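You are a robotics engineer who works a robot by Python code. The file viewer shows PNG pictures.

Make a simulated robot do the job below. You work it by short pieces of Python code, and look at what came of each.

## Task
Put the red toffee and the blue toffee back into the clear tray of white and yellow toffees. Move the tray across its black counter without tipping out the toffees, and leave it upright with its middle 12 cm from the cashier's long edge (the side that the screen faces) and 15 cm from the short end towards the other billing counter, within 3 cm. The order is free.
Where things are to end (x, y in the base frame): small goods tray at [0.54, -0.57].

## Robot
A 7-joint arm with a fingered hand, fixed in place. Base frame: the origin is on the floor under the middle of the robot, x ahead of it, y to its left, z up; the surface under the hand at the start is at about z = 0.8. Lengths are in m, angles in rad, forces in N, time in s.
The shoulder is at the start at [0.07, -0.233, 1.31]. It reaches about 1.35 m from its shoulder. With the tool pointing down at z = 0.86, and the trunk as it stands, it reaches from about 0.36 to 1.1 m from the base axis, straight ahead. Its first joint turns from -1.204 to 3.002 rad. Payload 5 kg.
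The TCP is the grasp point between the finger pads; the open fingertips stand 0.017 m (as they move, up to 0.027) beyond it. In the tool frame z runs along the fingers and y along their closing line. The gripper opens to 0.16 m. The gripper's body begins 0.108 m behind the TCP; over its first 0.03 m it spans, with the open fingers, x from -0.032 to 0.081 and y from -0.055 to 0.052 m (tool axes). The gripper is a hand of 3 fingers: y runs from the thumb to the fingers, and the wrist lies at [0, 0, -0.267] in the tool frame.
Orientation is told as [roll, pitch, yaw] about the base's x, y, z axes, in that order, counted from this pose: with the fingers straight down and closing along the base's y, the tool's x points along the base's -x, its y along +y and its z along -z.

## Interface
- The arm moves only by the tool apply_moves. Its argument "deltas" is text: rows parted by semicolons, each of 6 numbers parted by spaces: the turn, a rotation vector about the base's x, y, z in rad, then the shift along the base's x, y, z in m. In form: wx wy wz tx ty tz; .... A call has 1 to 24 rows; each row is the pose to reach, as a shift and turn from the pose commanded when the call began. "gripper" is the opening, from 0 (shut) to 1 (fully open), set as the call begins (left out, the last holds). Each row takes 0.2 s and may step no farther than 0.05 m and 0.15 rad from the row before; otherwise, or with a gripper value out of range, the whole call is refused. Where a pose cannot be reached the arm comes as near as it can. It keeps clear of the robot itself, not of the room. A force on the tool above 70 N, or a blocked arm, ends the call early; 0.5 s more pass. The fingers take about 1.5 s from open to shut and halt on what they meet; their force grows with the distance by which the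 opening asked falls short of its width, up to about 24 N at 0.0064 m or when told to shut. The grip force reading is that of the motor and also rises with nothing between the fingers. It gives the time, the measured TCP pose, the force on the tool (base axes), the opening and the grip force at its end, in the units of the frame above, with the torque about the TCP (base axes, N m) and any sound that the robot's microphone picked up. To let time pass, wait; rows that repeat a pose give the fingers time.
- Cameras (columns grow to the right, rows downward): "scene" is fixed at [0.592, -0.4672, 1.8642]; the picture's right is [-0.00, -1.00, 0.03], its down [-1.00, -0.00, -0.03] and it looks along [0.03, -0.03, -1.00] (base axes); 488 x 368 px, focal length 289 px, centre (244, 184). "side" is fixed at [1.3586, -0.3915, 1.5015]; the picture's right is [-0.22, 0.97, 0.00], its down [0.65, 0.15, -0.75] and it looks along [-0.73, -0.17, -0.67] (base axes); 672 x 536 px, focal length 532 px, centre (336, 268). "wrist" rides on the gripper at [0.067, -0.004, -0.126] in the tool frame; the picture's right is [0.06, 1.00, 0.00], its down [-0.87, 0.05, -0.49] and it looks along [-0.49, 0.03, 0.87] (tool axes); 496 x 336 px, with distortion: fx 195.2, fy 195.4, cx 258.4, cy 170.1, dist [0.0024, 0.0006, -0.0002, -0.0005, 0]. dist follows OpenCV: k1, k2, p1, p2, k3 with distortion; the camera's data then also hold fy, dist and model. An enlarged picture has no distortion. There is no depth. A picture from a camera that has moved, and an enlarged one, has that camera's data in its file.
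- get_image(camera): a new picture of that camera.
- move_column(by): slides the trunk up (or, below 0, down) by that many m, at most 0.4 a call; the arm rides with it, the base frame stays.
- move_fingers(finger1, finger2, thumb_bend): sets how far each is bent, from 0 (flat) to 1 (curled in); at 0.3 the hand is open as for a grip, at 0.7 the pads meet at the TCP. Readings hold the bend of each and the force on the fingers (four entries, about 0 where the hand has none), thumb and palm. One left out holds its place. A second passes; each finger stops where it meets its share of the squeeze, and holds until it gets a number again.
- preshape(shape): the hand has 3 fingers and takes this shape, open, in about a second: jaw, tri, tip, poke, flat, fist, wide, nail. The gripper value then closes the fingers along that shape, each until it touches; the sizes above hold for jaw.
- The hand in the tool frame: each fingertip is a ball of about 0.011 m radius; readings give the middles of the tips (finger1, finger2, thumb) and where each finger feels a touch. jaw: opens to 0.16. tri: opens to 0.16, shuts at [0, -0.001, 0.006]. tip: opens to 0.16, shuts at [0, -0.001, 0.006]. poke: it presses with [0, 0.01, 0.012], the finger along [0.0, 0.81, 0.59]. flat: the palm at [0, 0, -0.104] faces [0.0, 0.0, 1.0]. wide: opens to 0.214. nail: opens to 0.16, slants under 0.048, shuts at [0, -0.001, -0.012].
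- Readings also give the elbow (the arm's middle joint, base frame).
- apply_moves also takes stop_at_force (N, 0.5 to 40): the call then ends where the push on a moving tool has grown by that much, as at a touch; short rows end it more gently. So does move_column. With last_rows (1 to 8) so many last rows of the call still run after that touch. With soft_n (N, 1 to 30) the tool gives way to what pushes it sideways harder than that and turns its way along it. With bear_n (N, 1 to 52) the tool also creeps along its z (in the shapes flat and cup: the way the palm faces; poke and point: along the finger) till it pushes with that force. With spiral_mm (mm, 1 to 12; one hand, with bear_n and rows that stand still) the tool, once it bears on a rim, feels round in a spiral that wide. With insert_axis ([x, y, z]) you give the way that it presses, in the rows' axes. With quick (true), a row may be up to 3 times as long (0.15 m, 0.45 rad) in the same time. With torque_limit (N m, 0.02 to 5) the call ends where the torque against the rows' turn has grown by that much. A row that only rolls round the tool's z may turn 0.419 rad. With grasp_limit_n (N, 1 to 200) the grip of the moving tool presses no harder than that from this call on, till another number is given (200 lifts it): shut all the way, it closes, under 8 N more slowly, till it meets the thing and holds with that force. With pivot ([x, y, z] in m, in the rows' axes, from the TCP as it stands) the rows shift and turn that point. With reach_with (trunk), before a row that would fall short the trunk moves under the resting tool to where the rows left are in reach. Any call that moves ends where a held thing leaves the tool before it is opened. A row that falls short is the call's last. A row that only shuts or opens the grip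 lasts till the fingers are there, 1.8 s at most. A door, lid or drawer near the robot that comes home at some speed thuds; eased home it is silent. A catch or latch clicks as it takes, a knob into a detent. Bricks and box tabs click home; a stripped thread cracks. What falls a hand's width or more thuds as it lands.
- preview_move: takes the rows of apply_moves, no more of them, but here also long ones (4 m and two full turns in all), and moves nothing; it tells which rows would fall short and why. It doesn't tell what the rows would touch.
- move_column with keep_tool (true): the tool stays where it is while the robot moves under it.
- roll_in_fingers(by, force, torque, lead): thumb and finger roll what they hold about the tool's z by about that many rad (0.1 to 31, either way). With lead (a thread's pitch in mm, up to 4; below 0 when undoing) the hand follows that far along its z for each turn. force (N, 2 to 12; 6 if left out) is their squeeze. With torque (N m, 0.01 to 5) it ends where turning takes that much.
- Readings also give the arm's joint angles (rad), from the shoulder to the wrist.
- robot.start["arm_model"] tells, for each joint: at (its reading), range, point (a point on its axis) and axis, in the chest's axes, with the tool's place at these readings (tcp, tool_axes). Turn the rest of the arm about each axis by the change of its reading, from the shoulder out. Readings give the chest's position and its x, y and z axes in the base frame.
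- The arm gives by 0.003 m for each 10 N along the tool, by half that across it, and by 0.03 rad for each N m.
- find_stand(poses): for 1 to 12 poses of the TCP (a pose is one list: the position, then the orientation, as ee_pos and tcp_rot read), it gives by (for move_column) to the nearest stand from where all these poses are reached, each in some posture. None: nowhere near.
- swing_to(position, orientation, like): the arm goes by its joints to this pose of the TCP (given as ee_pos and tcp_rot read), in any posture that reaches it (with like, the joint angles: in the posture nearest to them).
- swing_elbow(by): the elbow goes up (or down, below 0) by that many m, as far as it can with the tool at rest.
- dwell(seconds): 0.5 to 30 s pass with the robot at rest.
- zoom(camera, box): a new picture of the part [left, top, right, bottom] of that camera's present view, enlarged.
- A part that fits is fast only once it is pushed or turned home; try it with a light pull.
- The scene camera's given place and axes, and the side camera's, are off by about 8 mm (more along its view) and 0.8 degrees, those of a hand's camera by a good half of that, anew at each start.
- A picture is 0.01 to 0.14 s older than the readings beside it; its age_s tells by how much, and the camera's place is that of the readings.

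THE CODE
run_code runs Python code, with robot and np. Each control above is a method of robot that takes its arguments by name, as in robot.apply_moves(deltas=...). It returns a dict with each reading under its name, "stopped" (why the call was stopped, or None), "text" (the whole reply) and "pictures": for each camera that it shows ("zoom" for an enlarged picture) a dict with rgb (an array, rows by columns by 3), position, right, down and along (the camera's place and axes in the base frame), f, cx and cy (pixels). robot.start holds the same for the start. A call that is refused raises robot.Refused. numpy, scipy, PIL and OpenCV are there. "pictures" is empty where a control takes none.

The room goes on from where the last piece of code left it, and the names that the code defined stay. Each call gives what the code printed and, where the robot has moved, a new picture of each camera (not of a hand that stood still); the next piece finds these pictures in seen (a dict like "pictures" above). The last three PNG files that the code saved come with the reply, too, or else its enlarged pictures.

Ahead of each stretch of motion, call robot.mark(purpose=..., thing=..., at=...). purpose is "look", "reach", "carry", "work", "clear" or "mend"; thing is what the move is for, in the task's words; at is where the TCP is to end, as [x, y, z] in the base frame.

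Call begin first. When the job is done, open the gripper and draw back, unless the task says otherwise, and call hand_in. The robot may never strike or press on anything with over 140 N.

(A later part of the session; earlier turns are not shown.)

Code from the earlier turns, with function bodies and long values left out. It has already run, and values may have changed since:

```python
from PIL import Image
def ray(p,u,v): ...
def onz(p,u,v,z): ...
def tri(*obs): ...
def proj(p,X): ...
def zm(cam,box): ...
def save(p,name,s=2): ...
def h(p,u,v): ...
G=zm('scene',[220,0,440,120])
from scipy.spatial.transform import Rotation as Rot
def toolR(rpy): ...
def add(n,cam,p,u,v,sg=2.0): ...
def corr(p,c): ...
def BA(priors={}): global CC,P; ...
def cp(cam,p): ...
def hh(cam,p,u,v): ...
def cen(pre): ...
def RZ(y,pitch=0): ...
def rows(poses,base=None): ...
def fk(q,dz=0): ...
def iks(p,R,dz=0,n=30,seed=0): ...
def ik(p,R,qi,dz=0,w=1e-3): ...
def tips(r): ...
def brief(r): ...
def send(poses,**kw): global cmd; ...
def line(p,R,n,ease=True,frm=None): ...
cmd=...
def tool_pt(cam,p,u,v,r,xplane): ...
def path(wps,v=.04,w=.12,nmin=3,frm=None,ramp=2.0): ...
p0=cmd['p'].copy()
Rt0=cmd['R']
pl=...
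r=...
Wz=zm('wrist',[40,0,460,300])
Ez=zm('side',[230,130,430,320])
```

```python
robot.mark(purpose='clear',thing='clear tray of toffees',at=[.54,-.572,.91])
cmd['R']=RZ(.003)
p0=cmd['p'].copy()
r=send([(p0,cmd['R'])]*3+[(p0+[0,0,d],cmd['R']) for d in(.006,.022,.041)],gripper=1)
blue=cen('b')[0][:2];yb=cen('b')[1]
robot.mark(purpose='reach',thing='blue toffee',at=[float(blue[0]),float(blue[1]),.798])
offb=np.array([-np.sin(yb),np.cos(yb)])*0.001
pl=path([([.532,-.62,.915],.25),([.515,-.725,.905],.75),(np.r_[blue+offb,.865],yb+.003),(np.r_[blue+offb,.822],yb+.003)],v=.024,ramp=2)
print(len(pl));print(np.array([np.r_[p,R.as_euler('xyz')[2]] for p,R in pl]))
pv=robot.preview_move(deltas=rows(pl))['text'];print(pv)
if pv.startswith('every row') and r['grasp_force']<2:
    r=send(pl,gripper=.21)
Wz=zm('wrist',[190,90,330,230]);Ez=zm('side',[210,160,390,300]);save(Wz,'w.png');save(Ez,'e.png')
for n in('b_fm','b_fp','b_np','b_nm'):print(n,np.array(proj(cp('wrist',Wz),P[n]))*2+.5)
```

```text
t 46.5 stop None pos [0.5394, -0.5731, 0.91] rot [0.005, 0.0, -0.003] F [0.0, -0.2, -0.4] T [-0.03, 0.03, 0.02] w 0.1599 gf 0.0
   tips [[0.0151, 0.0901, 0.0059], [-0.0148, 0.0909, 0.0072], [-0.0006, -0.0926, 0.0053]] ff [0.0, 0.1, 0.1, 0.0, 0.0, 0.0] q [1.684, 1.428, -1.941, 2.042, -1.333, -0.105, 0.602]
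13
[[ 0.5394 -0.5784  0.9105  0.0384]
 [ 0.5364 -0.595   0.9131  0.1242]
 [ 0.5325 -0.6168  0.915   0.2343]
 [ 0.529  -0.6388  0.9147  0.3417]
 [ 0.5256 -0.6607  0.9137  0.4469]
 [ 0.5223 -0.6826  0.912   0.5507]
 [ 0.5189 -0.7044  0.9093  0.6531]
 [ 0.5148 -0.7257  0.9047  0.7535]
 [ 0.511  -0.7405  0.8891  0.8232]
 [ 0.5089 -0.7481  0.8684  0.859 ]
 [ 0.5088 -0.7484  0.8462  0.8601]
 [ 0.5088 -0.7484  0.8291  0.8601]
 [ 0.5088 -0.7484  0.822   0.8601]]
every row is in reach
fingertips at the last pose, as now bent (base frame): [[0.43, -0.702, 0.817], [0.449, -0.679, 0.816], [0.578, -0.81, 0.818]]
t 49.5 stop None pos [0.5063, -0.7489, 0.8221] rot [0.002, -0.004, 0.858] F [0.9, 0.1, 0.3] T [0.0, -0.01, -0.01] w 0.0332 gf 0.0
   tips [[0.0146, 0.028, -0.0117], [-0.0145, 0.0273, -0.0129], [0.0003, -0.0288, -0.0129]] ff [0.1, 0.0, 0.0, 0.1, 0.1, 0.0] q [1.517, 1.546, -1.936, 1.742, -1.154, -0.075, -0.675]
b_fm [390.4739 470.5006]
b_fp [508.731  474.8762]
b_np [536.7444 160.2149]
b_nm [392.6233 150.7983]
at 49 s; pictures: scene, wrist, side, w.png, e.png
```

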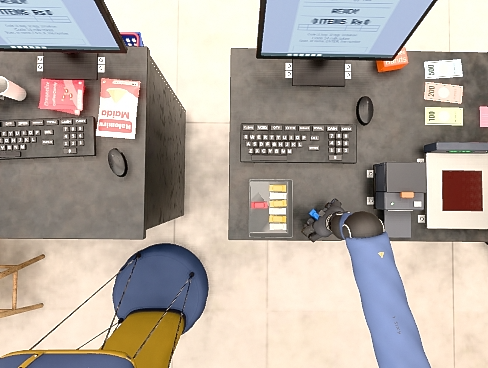

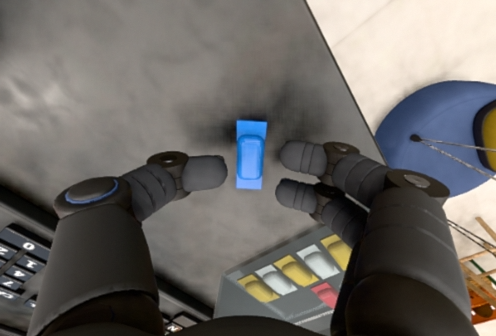

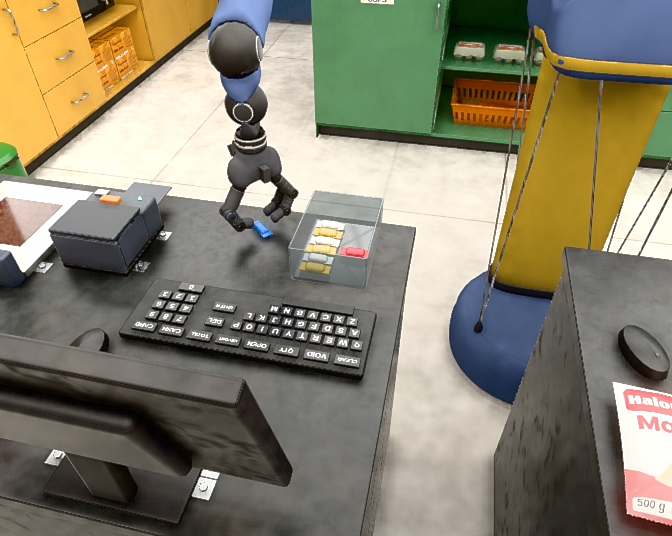

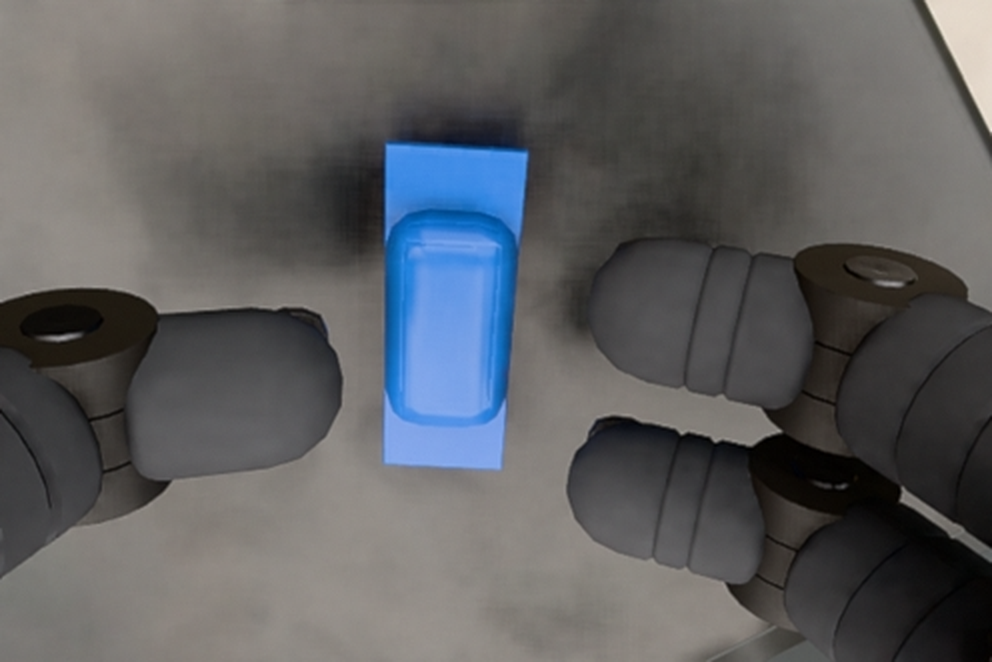

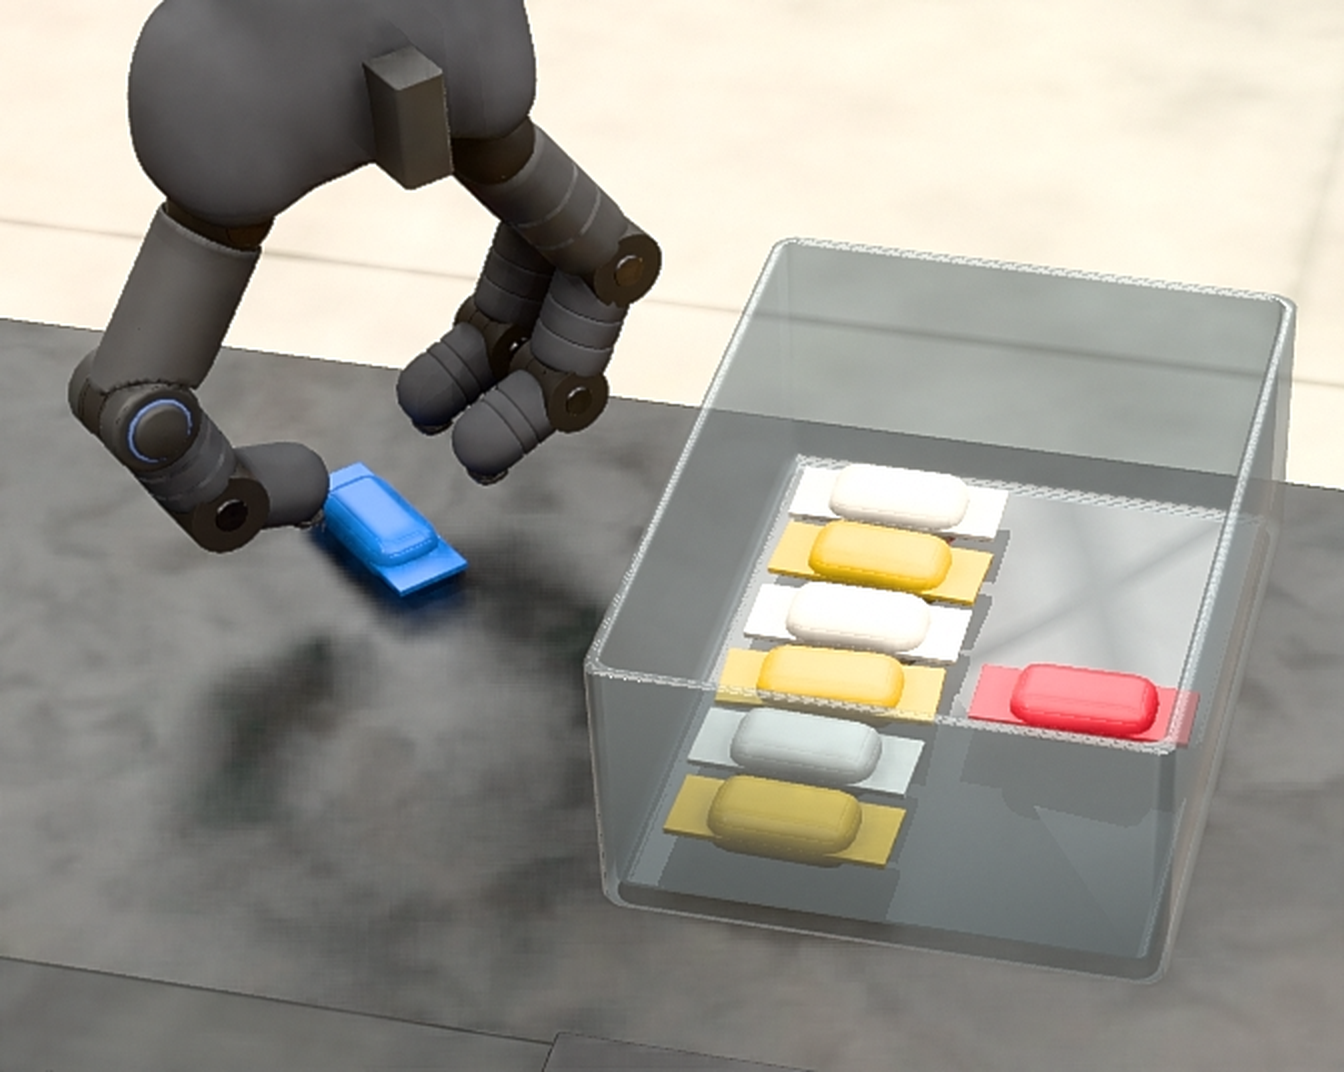

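```python
qq=[onz(*hh('wrist',Wz,*uv),.8101) for uv in((386,143),(528,151),(502,469),(384,463))]
bc=np.mean(qq,axis=0);print(bc)
Sz=zm('scene',[225,165,325,245]);save(Sz,'s.png');Ez_tray=Ez
cmd['p']=np.array([.5088,-.7484,.822])
err=np.array(r['ee_pos'])-cmd['p']
goal=np.r_[bc[:2]+offb,.7995]-np.r_[err[:2]*.7,0]
print(goal)
r=send(line(goal,cmd['R'],3))
r=send([(cmd['p'],cmd['R'])]*3,bear_n=3)
print(r.get('mean force'),r.get('touch'),tips(r))
if r['ee_pos'][2]<.7995:
    r=send([(cmd['p'],cmd['R'])]*5,gripper=0,grasp_limit_n=5,bear_n=3)
    print(r.get('touch'))
Wz=zm('wrist',[190,90,330,230]);save(Wz,'w.png')
```

```text
[ 0.5096 -0.7508  0.8101]
[ 0.5106 -0.7498  0.7995]
t 50.5 stop None pos [0.5099, -0.7498, 0.7998] rot [0.002, -0.004, 0.858] F [-0.9, 0.3, 0.3] T [0.0, 0.01, -0.01] w 0.0332 gf 0.1
   tips [[0.0146, 0.028, -0.0117], [-0.0145, 0.0273, -0.0129], [0.0003, -0.0288, -0.0129]] ff [0.1, 0.0, 0.0, 0.0, 0.0, 0.0] q [1.482, 1.524, -1.95, 1.712, -1.105, -0.072, -0.684]
t 51.2 stop None pos [0.5109, -0.751, 0.7996] rot [0.0, -0.004, 0.858] F [0.3, -0.4, 2.8] T [-0.02, -0.03, 0.01] w 0.0339 gf 0.1
   tips [[0.0146, 0.028, -0.0117], [-0.0145, 0.0273, -0.0129], [0.0003, -0.0288, -0.0129]] ff [0.5, 0.2, 0.0, 0.0, 1.7, 0.0] q [1.478, 1.522, -1.95, 1.71, -1.1, -0.073, -0.684]
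[-0.26, -0.4, 0.75] [[0.0187, 0.0212, -0.0015], None, [-0.001, -0.0293, -0.0018]] [array([ 0.4801, -0.7438,  0.8112]), array([ 0.4997, -0.7222,  0.8126]), array([ 0.5325, -0.7701,  0.8125])]
at 51 s; pictures: scene, wrist, side, s.png, w.png
```

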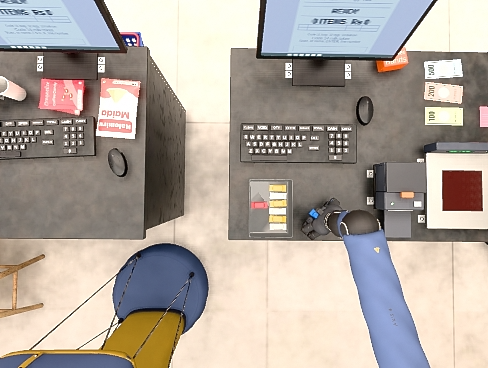

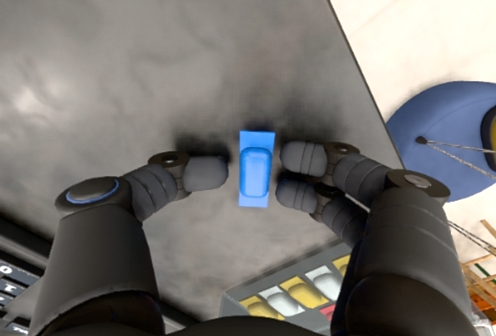

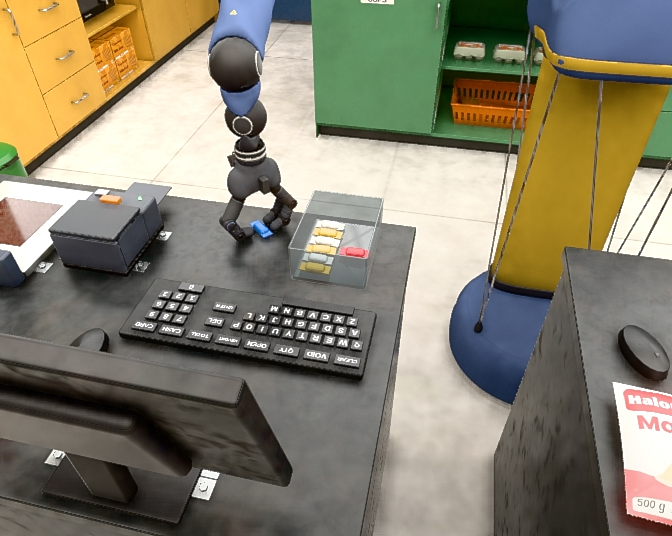

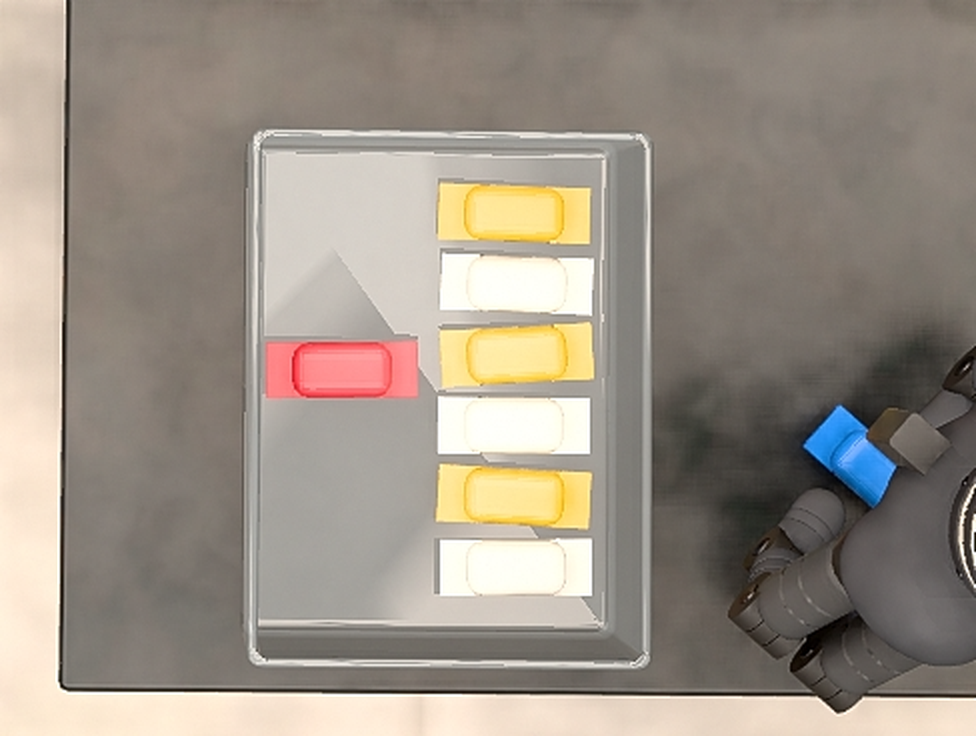

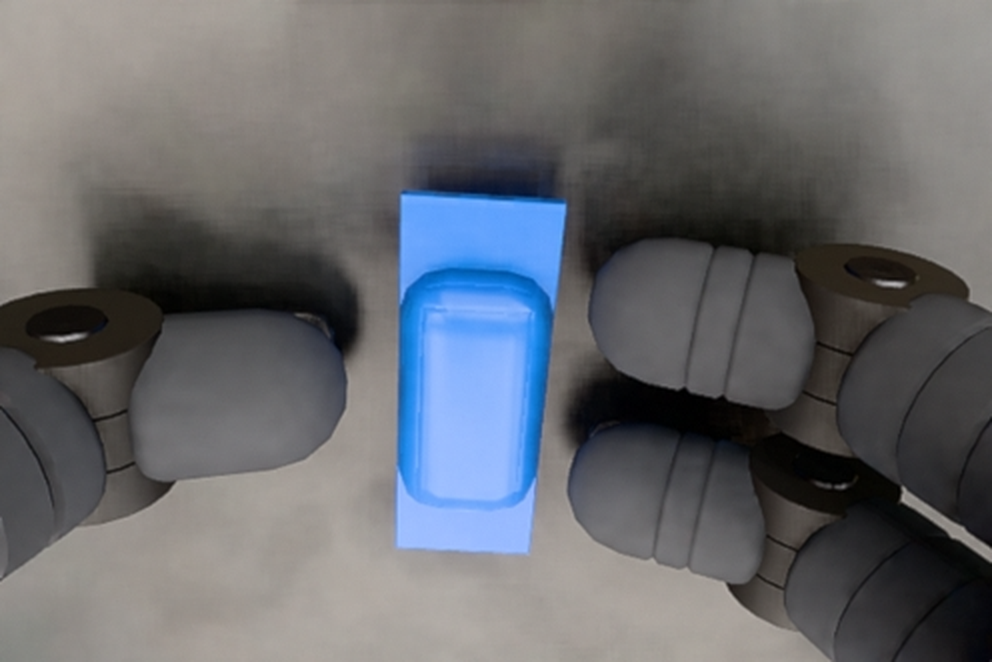

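```python
r=send([(cmd['p'],cmd['R'])]*5,gripper=0,grasp_limit_n=5,bear_n=3)
print(r.get('touch'))
if r['grasp_force']>3:
    robot.mark(purpose='carry',thing='blue toffee',at=[.52,-.537,.822])
    cmd={'p':np.array(r['ee_pos']),'R':cmd['R']}
    r=send([(cmd['p']+[0,0,.008*k],cmd['R']) for k in (1,2,3,4)])
    print(r.get('touch'))
Wz=zm('wrist',[190,90,330,230]);save(Wz,'w.png')
rim={n:onz(*hh('scene',Sz,*uv),.8805) for n,uv in(('fp',(252,129)),('fm',(652,133)),('nm',(650,668)),('np',(248,664)))}
print(rim,np.mean(list(rim.values()),axis=0))
print('red',[onz(*hh('scene',Sz,*uv),.814) for uv in((266,341),(418,341),(417,397),(266,398))])
print('row',[onz(*hh('scene',Sz,*uv),.814) for uv in((438,398),(437,454),(438,465),(437,521))])
```

```text
t 52.6 stop None pos [0.5108, -0.7514, 0.7979] rot [0.002, -0.004, 0.858] F [-1.0, -0.2, 3.5] T [0.04, 0.0, 0.04] w 0.0195 gf 5.8
   tips [[0.015, 0.0192, -0.0137], [-0.0159, 0.019, -0.012], [0.0001, -0.023, -0.0143]] ff [2.4, 3.5, 0.0, 0.0, 3.5, 0.0] q [1.477, 1.52, -1.951, 1.709, -1.098, -0.072, -0.686]
[[0.0155, 0.0141, -0.0082], [-0.015, 0.014, -0.0074], [-0.0007, -0.015, -0.011]]
t 53.8 stop None pos [0.5107, -0.7521, 0.8287] rot [0.002, -0.004, 0.858] F [-0.2, 0.8, 0.2] T [0.0, 0.0, 0.02] w 0.0181 gf 4.9
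   tips [[0.0147, 0.0186, -0.0117], [-0.0148, 0.0185, -0.0118], [-0.0001, -0.0221, -0.0127]] ff [2.1, 2.2, 0.0, 0.0, 4.3, 0.1] q [1.503, 1.546, -1.906, 1.735, -1.168, -0.072, -0.681]
[[0.015, 0.0099, -0.0119], [-0.0147, 0.0095, -0.0127], [-0.0003, -0.0119, -0.0131]]
{'fp': array([ 0.6412, -0.4966,  0.8805]), 'fm': array([ 0.6412, -0.6455,  0.8805]), 'nm': array([ 0.4432, -0.6455,  0.8805]), 'np': array([ 0.4436, -0.4968,  0.8805])} [ 0.5423 -0.5711  0.8805]
red [array([ 0.5607, -0.505 ,  0.814 ]), array([ 0.5613, -0.5652,  0.814 ]), array([ 0.5391, -0.565 ,  0.814 ]), array([ 0.5382, -0.5052,  0.814 ])]
row [array([ 0.5388, -0.5733,  0.814 ]), array([ 0.5167, -0.573 ,  0.814 ]), array([ 0.5124, -0.5735,  0.814 ]), array([ 0.4903, -0.5732,  0.814 ])]
at 54 s; pictures: scene, wrist, side, w.png
```

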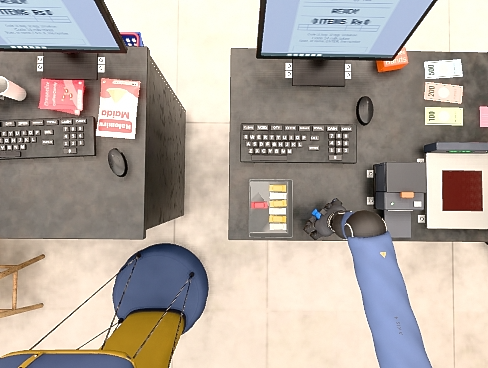

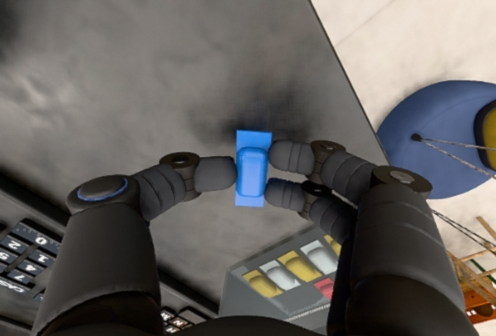

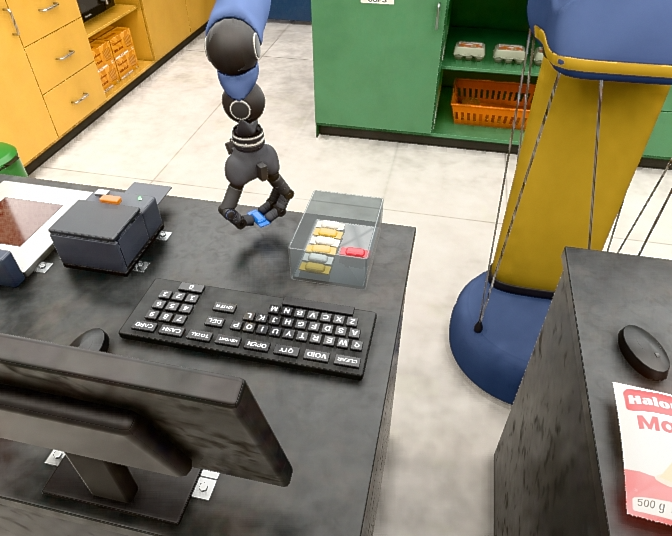

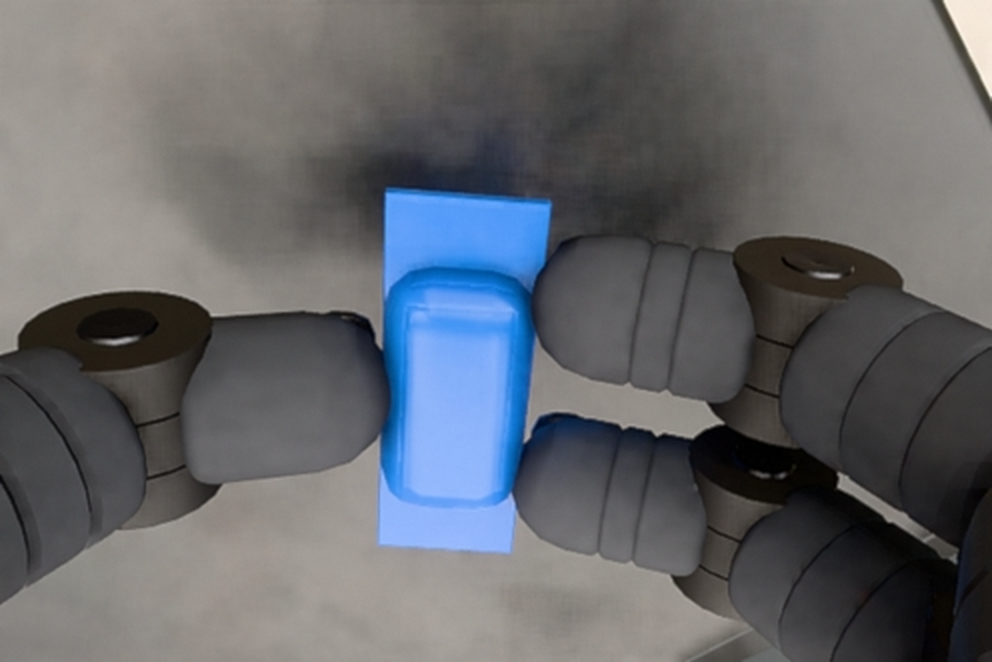

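```python
pl=path([([.512,-.74,.885],1.02),([.514,-.675,.909],1.33),([.5155,-.58,.907],1.54),([.5155,-.536,.89],np.pi/2)],v=.035)
n=len(pl);th=.21
pl=[(p,Rot.from_euler('y',th*(lambda t:3*t*t-2*t**3)((i+1)/n))*R) for i,(p,R) in enumerate(pl)]
print(np.array([np.r_[p,R.as_rotvec()] for p,R in pl]))
pv=robot.preview_move(deltas=rows(pl+[([.5155,-.536,.831],pl[-1][1]),([.52,-.536,.93],pl[-1][1])]))['text'];print(pv)
if pv.startswith('every row'):
    r=send(pl)
Wz=zm('wrist',[90,0,430,280]);Ez=zm('side',[250,130,430,300]);save(Wz,'w.png');save(Ez,'e.png')
```

```text
[[ 0.511  -0.751   0.84    0.0022  0.0046  0.8816]
 [ 0.5114 -0.7475  0.8644  0.0086  0.0169  0.94  ]
 [ 0.5122 -0.7372  0.8883  0.02    0.0348  1.0444]
 [ 0.5129 -0.7189  0.8998  0.0364  0.0559  1.1534]
 [ 0.5136 -0.6938  0.9072  0.0573  0.0783  1.2622]
 [ 0.5143 -0.6628  0.909   0.0815  0.1001  1.3658]
 [ 0.5149 -0.6309  0.9086  0.1066  0.1201  1.4484]
 [ 0.5154 -0.5991  0.9077  0.13    0.1375  1.5107]
 [ 0.5155 -0.5675  0.9047  0.1487  0.1515  1.5468]
 [ 0.5155 -0.545   0.8947  0.1608  0.1612  1.5621]
 [ 0.5155 -0.536   0.89    0.1649  0.1649  1.5645]]
every row is in reach
fingertips at the last pose, as now bent (base frame): [[0.503, -0.551, 0.945], [0.504, -0.521, 0.945], [0.544, -0.536, 0.937]]
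t 56.4 stop None pos [0.5149, -0.5375, 0.8899] rot [0.211, -0.001, 1.569] F [-0.1, 0.4, 0.1] T [-0.01, 0.03, 0.0] w 0.0177 gf 5.5
   tips [[0.0147, 0.0186, -0.0117], [-0.0148, 0.0185, -0.0118], [-0.0001, -0.0221, -0.0127]] ff [2.1, 2.2, 0.1, 0.0, 4.3, 0.1] q [1.538, 1.307, -1.831, 1.995, -1.471, 0.0, -0.887]
at 56 s; pictures: scene, wrist, side, w.png, e.png
```

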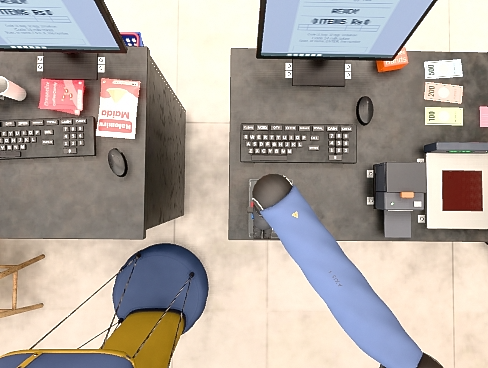

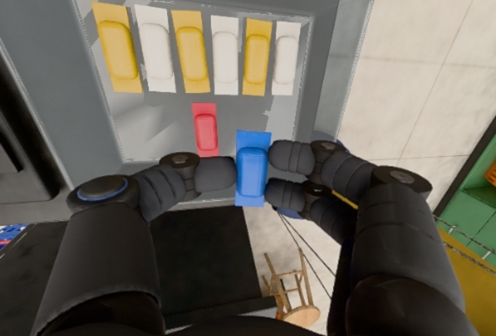

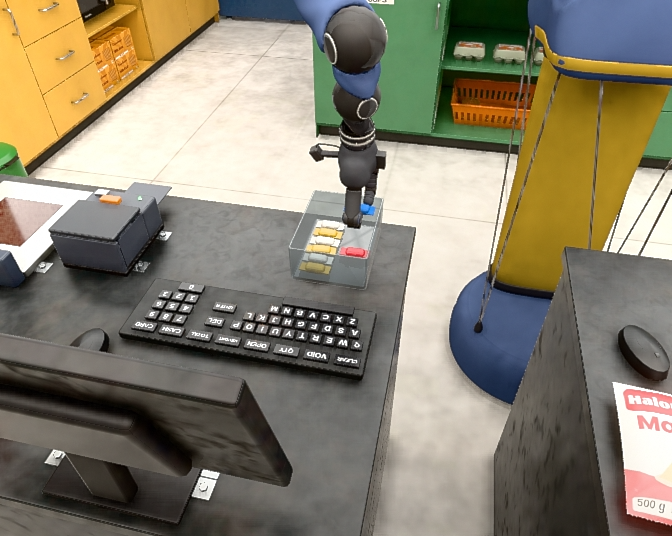

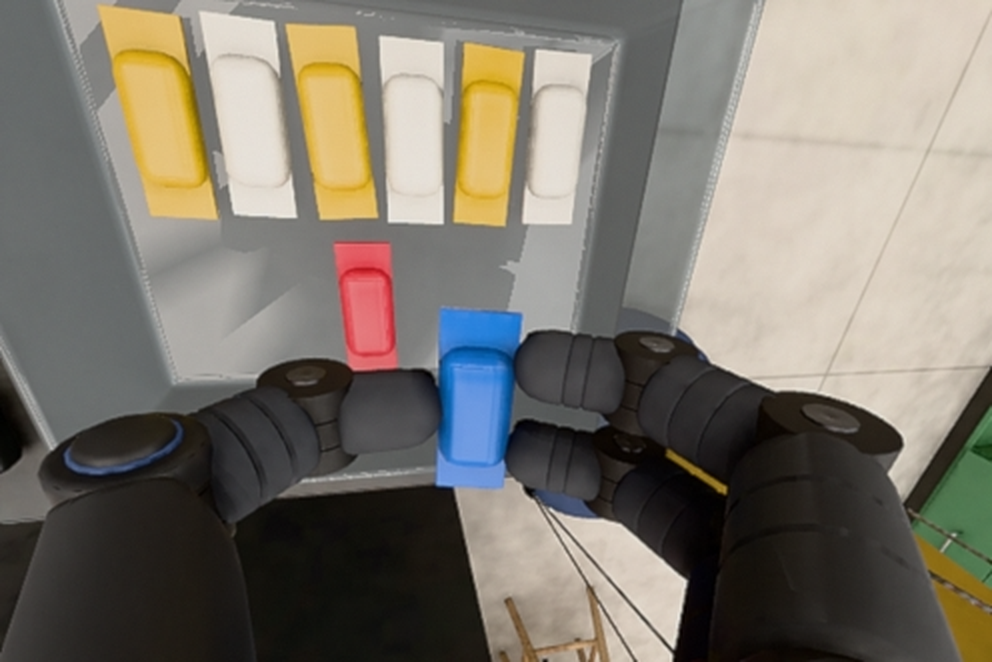

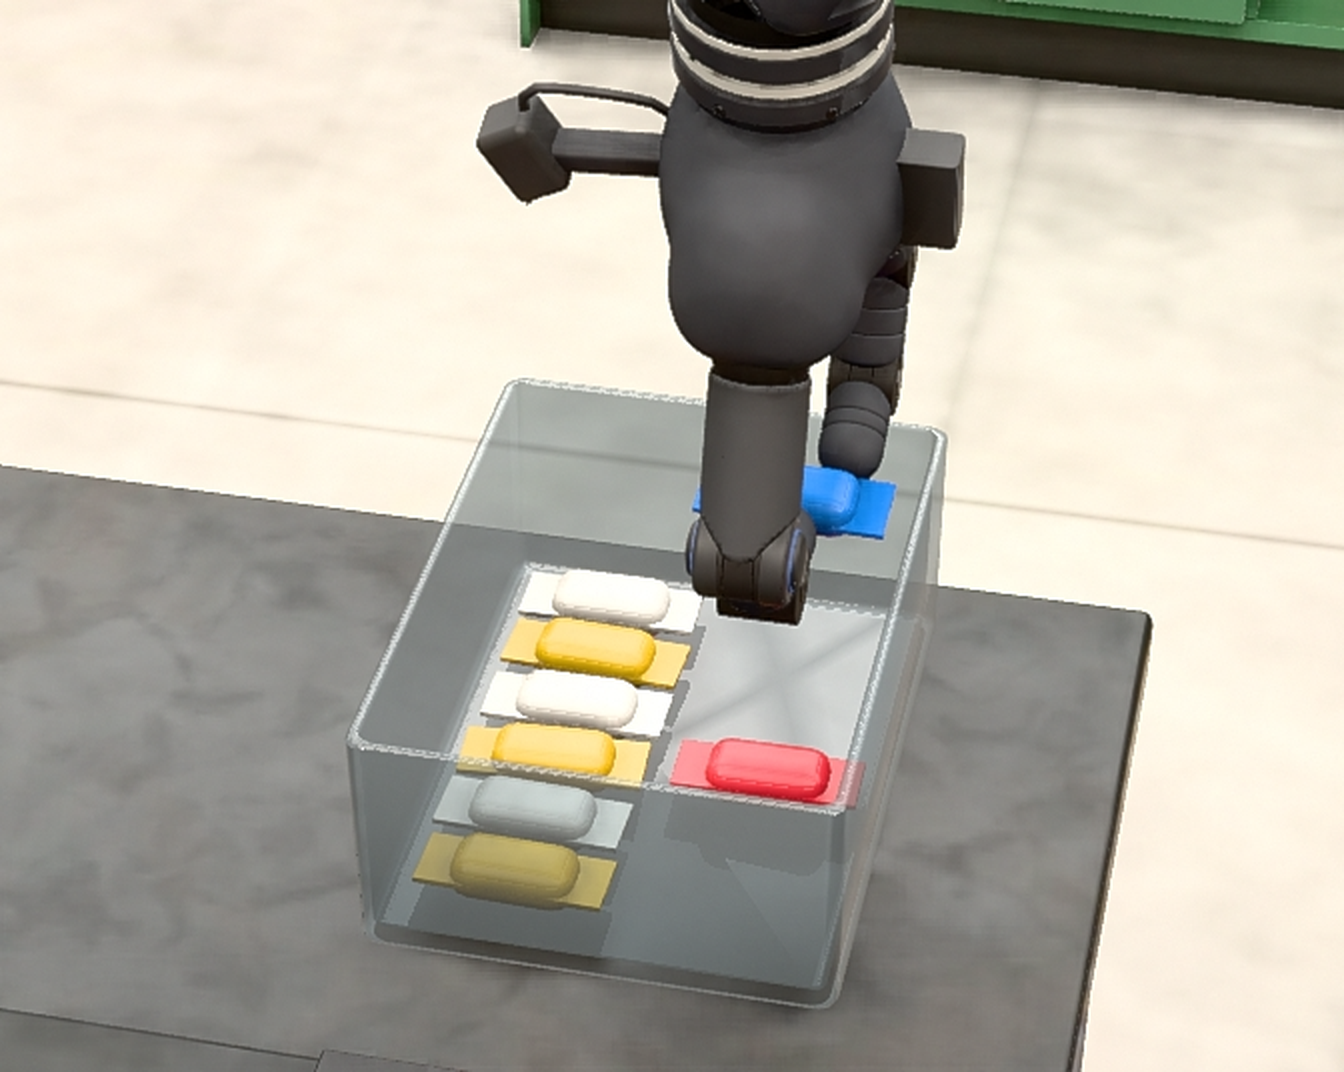

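```python
for nm,uv,z in(('near rim',(678,325),.8805),('near rim',(757,10),.8805),('+y rim',(400,474),.8805),('red',(335,242),.814),('red',(390,243),.814),('row',(445,224),.814),('row',(505,226),.814)):
    print(nm,onz(*hh('wrist',Wz,*uv),z))
Rt=toolR(r['tcp_rot'])
for uv in((441,307),(521,312),(503,488),(437,485)):print('held',np.array(r['ee_pos'])+Rt@(lambda o,d:o+d*(-.0125-o[2])/d[2])(Rt.T@(ray(*hh('wrist',Wz,*uv))[0]-r['ee_pos']),Rt.T@ray(*hh('wrist',Wz,*uv))[1]))
near_in=onz(*hh('wrist',Wz,678,325),.8805)[0]+.002
print('near inner',near_in)
if near_in<.449:
    r=send(line([.516,-.536,.8305],cmd['R'],4))
    if not r['stopped'] and np.linalg.norm(r['ft_force'])<3:
        robot.mark(purpose='clear',thing='blue toffee',at=[.52,-.54,.95])
        r=send([(cmd['p'],cmd['R'])],gripper=.2)
print(r['text'])
Wz=zm('wrist',[90,0,430,280]);Ez=zm('side',[250,130,430,300]);save(Wz,'w.png');save(Ez,'e.png')
```

```text
near rim [ 0.4422 -0.5524  0.8805]
near rim [ 0.4439 -0.6378  0.8805]
+y rim [ 0.5395 -0.4977  0.8805]
red [ 0.5598 -0.5654  0.814 ]
red [ 0.5381 -0.5654  0.814 ]
row [ 0.5155 -0.5734  0.814 ]
row [ 0.4898 -0.5733  0.814 ]
held [ 0.5274 -0.5661  0.9   ]
held [ 0.507  -0.566   0.9043]
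held [ 0.5076 -0.5071  0.9043]
held [ 0.5284 -0.5071  0.8998]
near inner 0.44423830135456355
t 57.6 stop None pos [0.5141, -0.5351, 0.829] rot [0.213, -0.003, 1.569] F [0.6, -0.2, -0.5] T [-0.01, 0.01, 0.02] w 0.0177 gf 5.4
   tips [[0.0147, 0.0186, -0.0117], [-0.0148, 0.0185, -0.0118], [-0.0001, -0.0221, -0.0127]] ff [2.1, 2.3, 0.1, 0.1, 4.2, 0.1] q [1.443, 1.276, -1.852, 1.939, -1.375, -0.054, -0.913]
t 58.8 stop None pos [0.5141, -0.5353, 0.8294] rot [0.209, -0.003, 1.569] F [-0.6, 0.2, -0.3] T [0.01, -0.01, -0.02] w 0.03 gf 0.1
   tips [[0.0148, 0.0258, -0.0118], [-0.0151, 0.0276, -0.0112], [0.0, -0.0277, -0.013]] ff [0.0, 0.1, 0.0, 0.0, 0.0, 0.0] q [1.443, 1.278, -1.852, 1.941, -1.374, -0.054, -0.913]
time: 58.8
ee_pos: [0.5141, -0.5353, 0.8294]
tcp_rot: [0.209, -0.003, 1.569]
ft_force: [-0.6, 0.2, -0.3]
mean force: [-0.08, -0.02, -0.29]
ft_torque: [0.01, -0.01, -0.02]
grip_width: 0.03
grasp_force: 0.1
shape: nail
bend: [0.67, 0.67, 0.52]
finger forces: [0.0, 0.1, 0.0, 0.0, 0.0, 0.0]
fingertips: [[0.0148, 0.0258, -0.0118], [-0.0151, 0.0276, -0.0112], [0.0, -0.0277, -0.013]]
joint angles: [1.443, 1.278, -1.852, 1.941, -1.374, -0.054, -0.913]
elbow: [0.266, -0.7617, 1.3446]
joints allow a turn about the tool's z of: [3.84, -2.094]
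trunk travel left (down, up): [-0.769, 0.171]
chest position: [0.0042, -0.0089, 1.3782]
chest axes: [[1.0, 0.0, -0.0031], [0.0, 1.0, 0.0059], [0.0031, -0.0059, 1.0]]
at 59 s; pictures: scene, wrist, side, w.png, e.png
```

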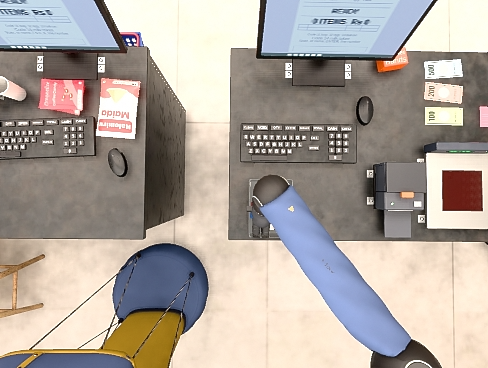

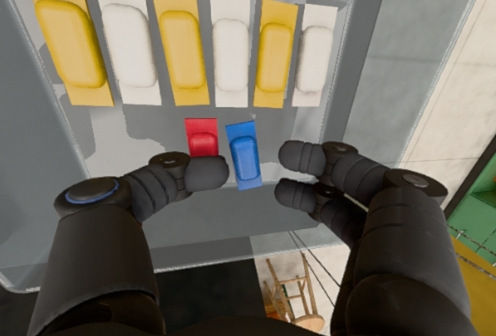

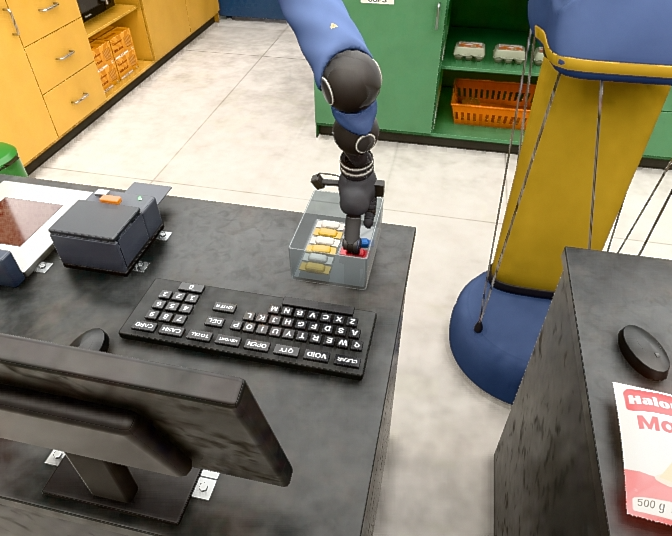

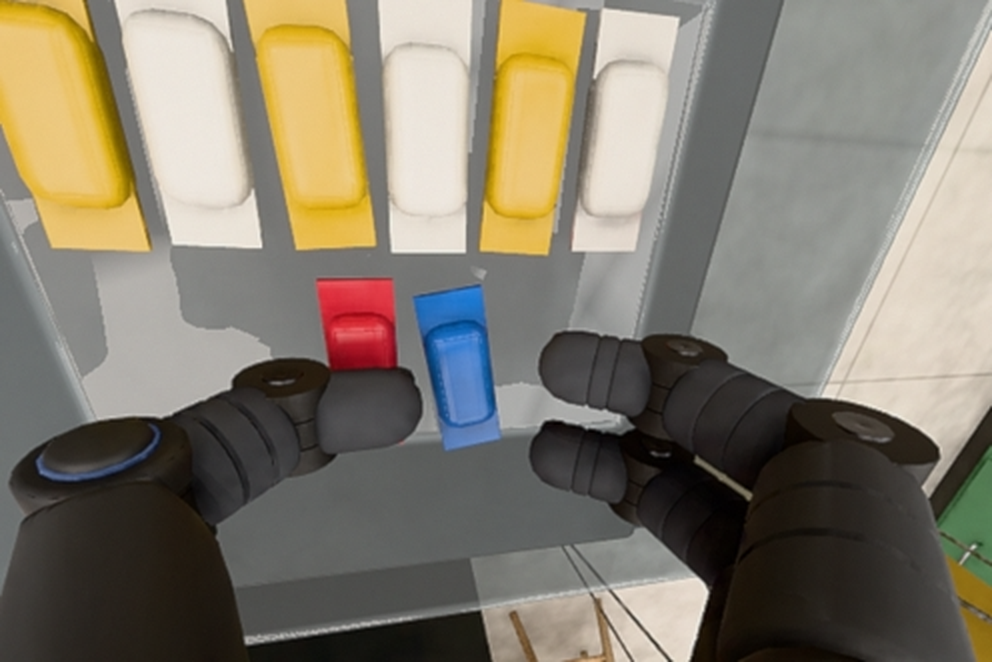

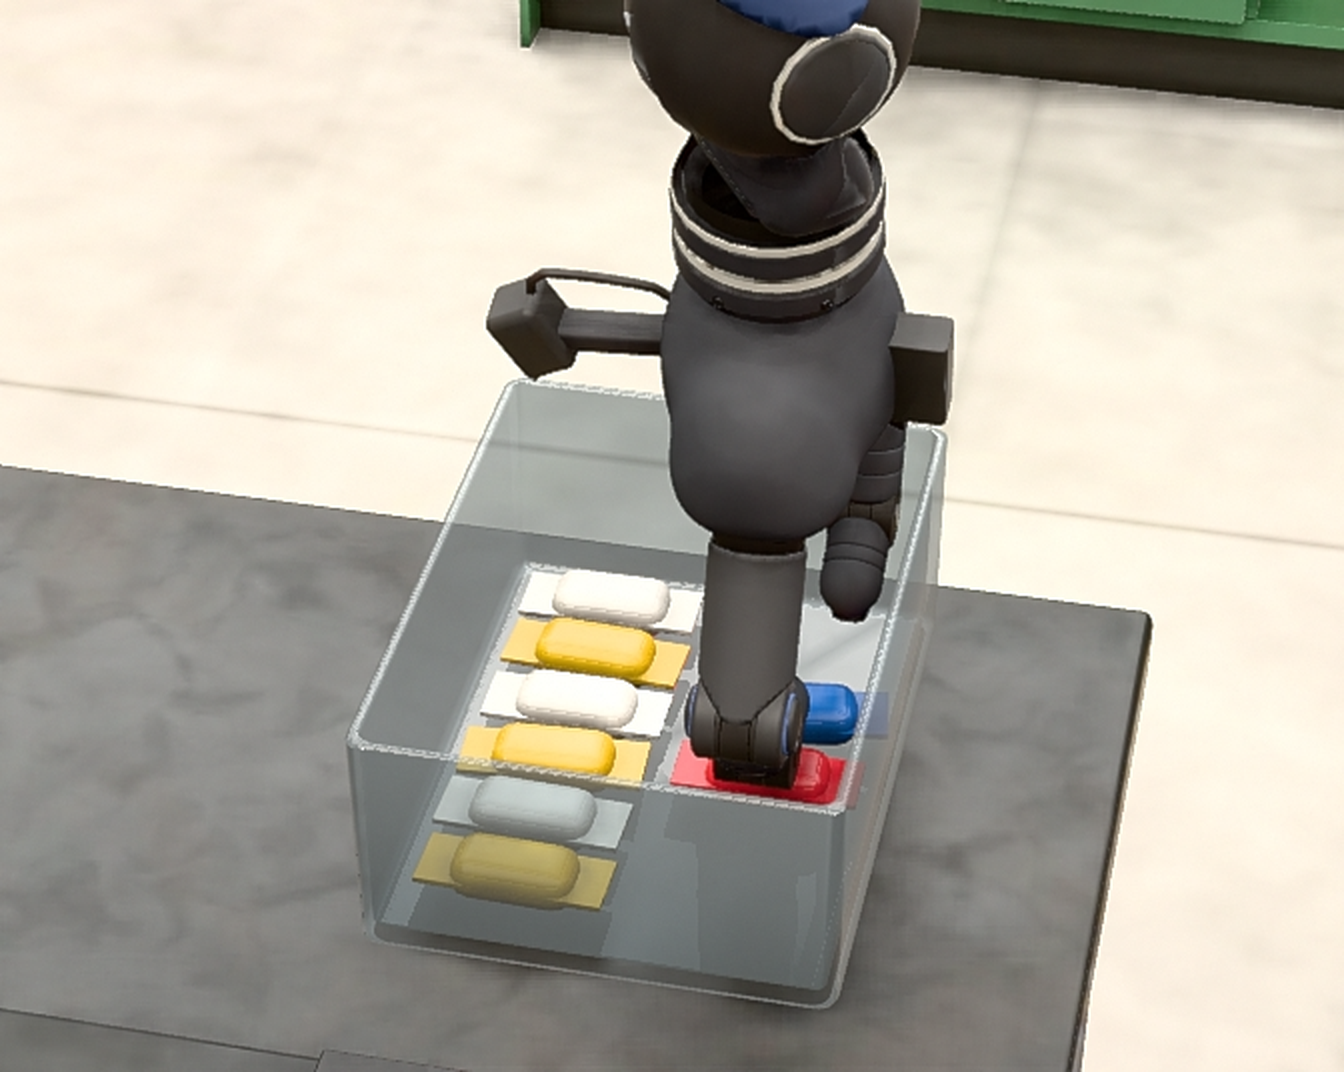

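```python
up=line([.53,-.54,.915],Rot.from_euler('y',.06)*RZ(np.pi/2),4)
b={'p':up[-1][0],'R':up[-1][1]}
back=line([.50,-.70,1.03],Rot.from_euler('y',-.3)*RZ(1.2),9,frm=b)
pv=robot.preview_move(deltas=rows(up+back))['text'];print(pv)
if pv.startswith('every row'):
    robot.mark(purpose='clear',thing='clear tray of toffees',at=[.50,-.70,1.03])
    r=send(up);r=send(back,gripper=1)
Sz=zm('scene',[225,165,325,245]);save(Sz,'s.png');Ez=zm('side',[250,150,430,310]);save(Ez,'e.png')
```

```text
every row is in reach
fingertips at the last pose, as now bent (base frame): [[0.468, -0.704, 1.032], [0.477, -0.676, 1.034], [0.521, -0.71, 1.049]]
t 60.1 stop None pos [0.5278, -0.5388, 0.9143] rot [0.057, -0.004, 1.568] F [0.5, -0.1, -0.1] T [-0.02, 0.0, -0.02] w 0.0304 gf 0.0
   tips [[0.0148, 0.0258, -0.0118], [-0.0151, 0.0276, -0.0112], [0.0, -0.0277, -0.013]] ff [0.0, 0.0, 0.0, 0.1, 0.0, 0.1] q [1.524, 1.386, -1.751, 2.073, -1.421, -0.084, -0.887]
t 62.4 stop None pos [0.4985, -0.7006, 1.0281] rot [-0.279, -0.112, 1.214] F [-0.3, 0.0, 0.0] T [-0.01, -0.04, 0.03] w 0.1594 gf 0.2
   tips [[0.0151, 0.0901, 0.006], [-0.015, 0.0897, 0.0052], [-0.0002, -0.0921, 0.0051]] ff [0.0, 0.0, 0.1, 0.0, 0.0, 0.0] q [1.59, 1.806, -1.574, 2.101, -1.295, -0.084, -0.916]
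at 62 s; pictures: scene, wrist, side, s.png, e.png
```

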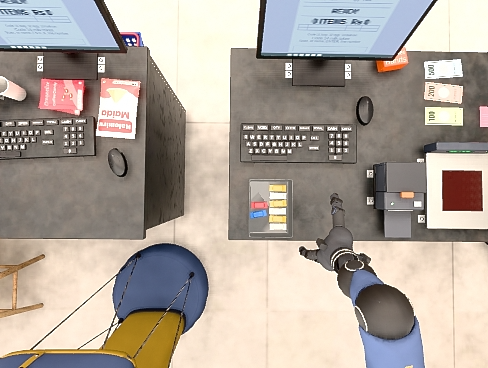

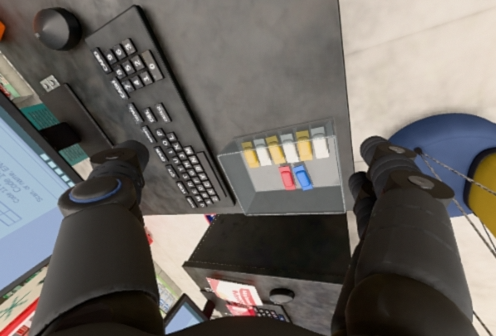

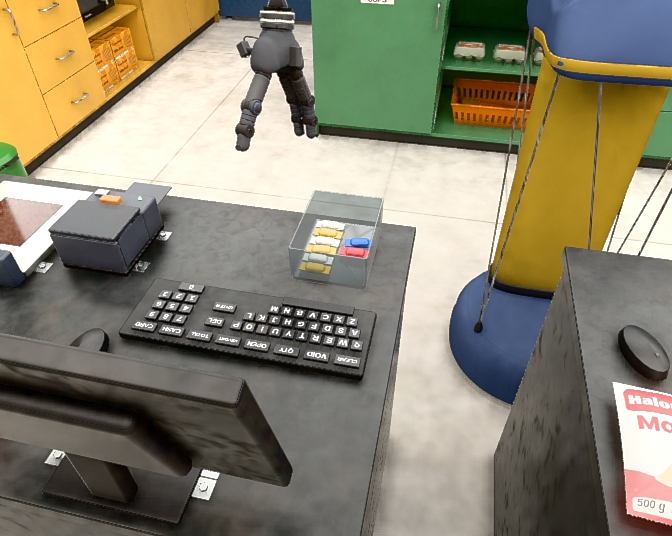

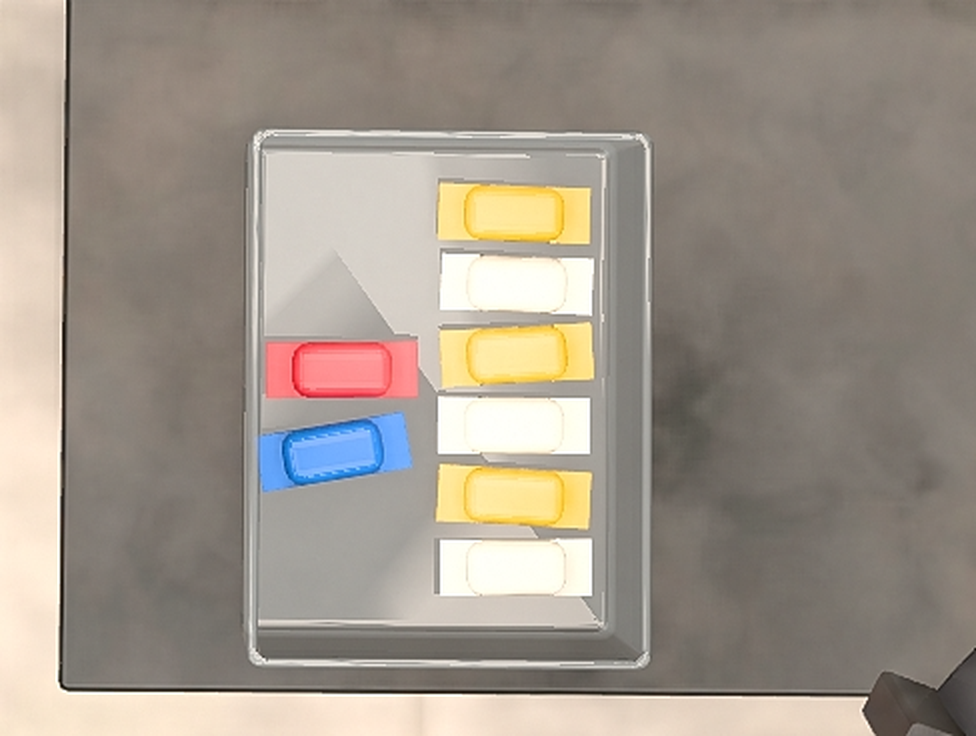

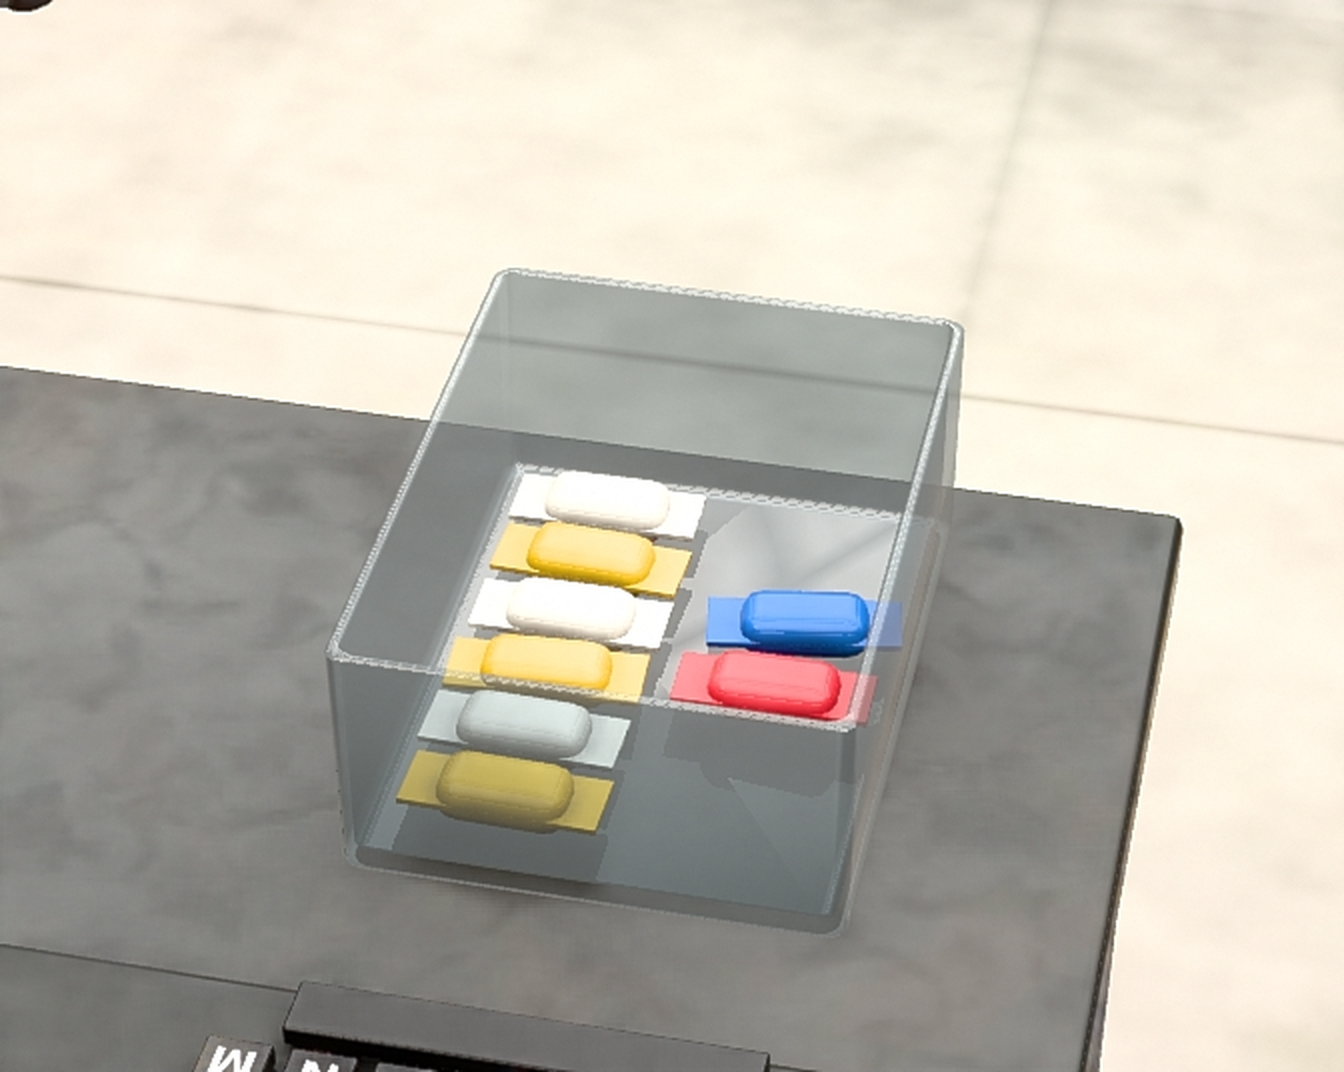

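```python
cs=[tri(hh('scene',Sz,*a),hh('side',Ez,*b))[0] for a,b in(((252,129),(856,730)),((652,133),(328,658)),((650,668),(505,267)),((248,664),(963,323)))]
c=np.mean(cs,axis=0);k=tri(hh('scene',Sz,60,690),hh('side',Ez,1183,519))[0]
print(np.array(cs),'centre',c,'corner',k,'from edges',c[0]-k[0],k[1]-c[1])
G2=zm('scene',[220,0,440,120])
Image.fromarray(np.vstack([G['rgb'],G2['rgb']])).resize((976,1472),Image.LANCZOS).save('g.png')
```

```text
[[ 0.6412 -0.4964  0.8809]
 [ 0.6411 -0.6446  0.8804]
 [ 0.443  -0.6446  0.8804]
 [ 0.4436 -0.4972  0.8801]] centre [ 0.5422 -0.5707  0.8804] corner [ 0.4205 -0.4246  0.7986] from edges 0.12171033431049522 0.14605064391424244
at 62 s; pictures: g.png
```

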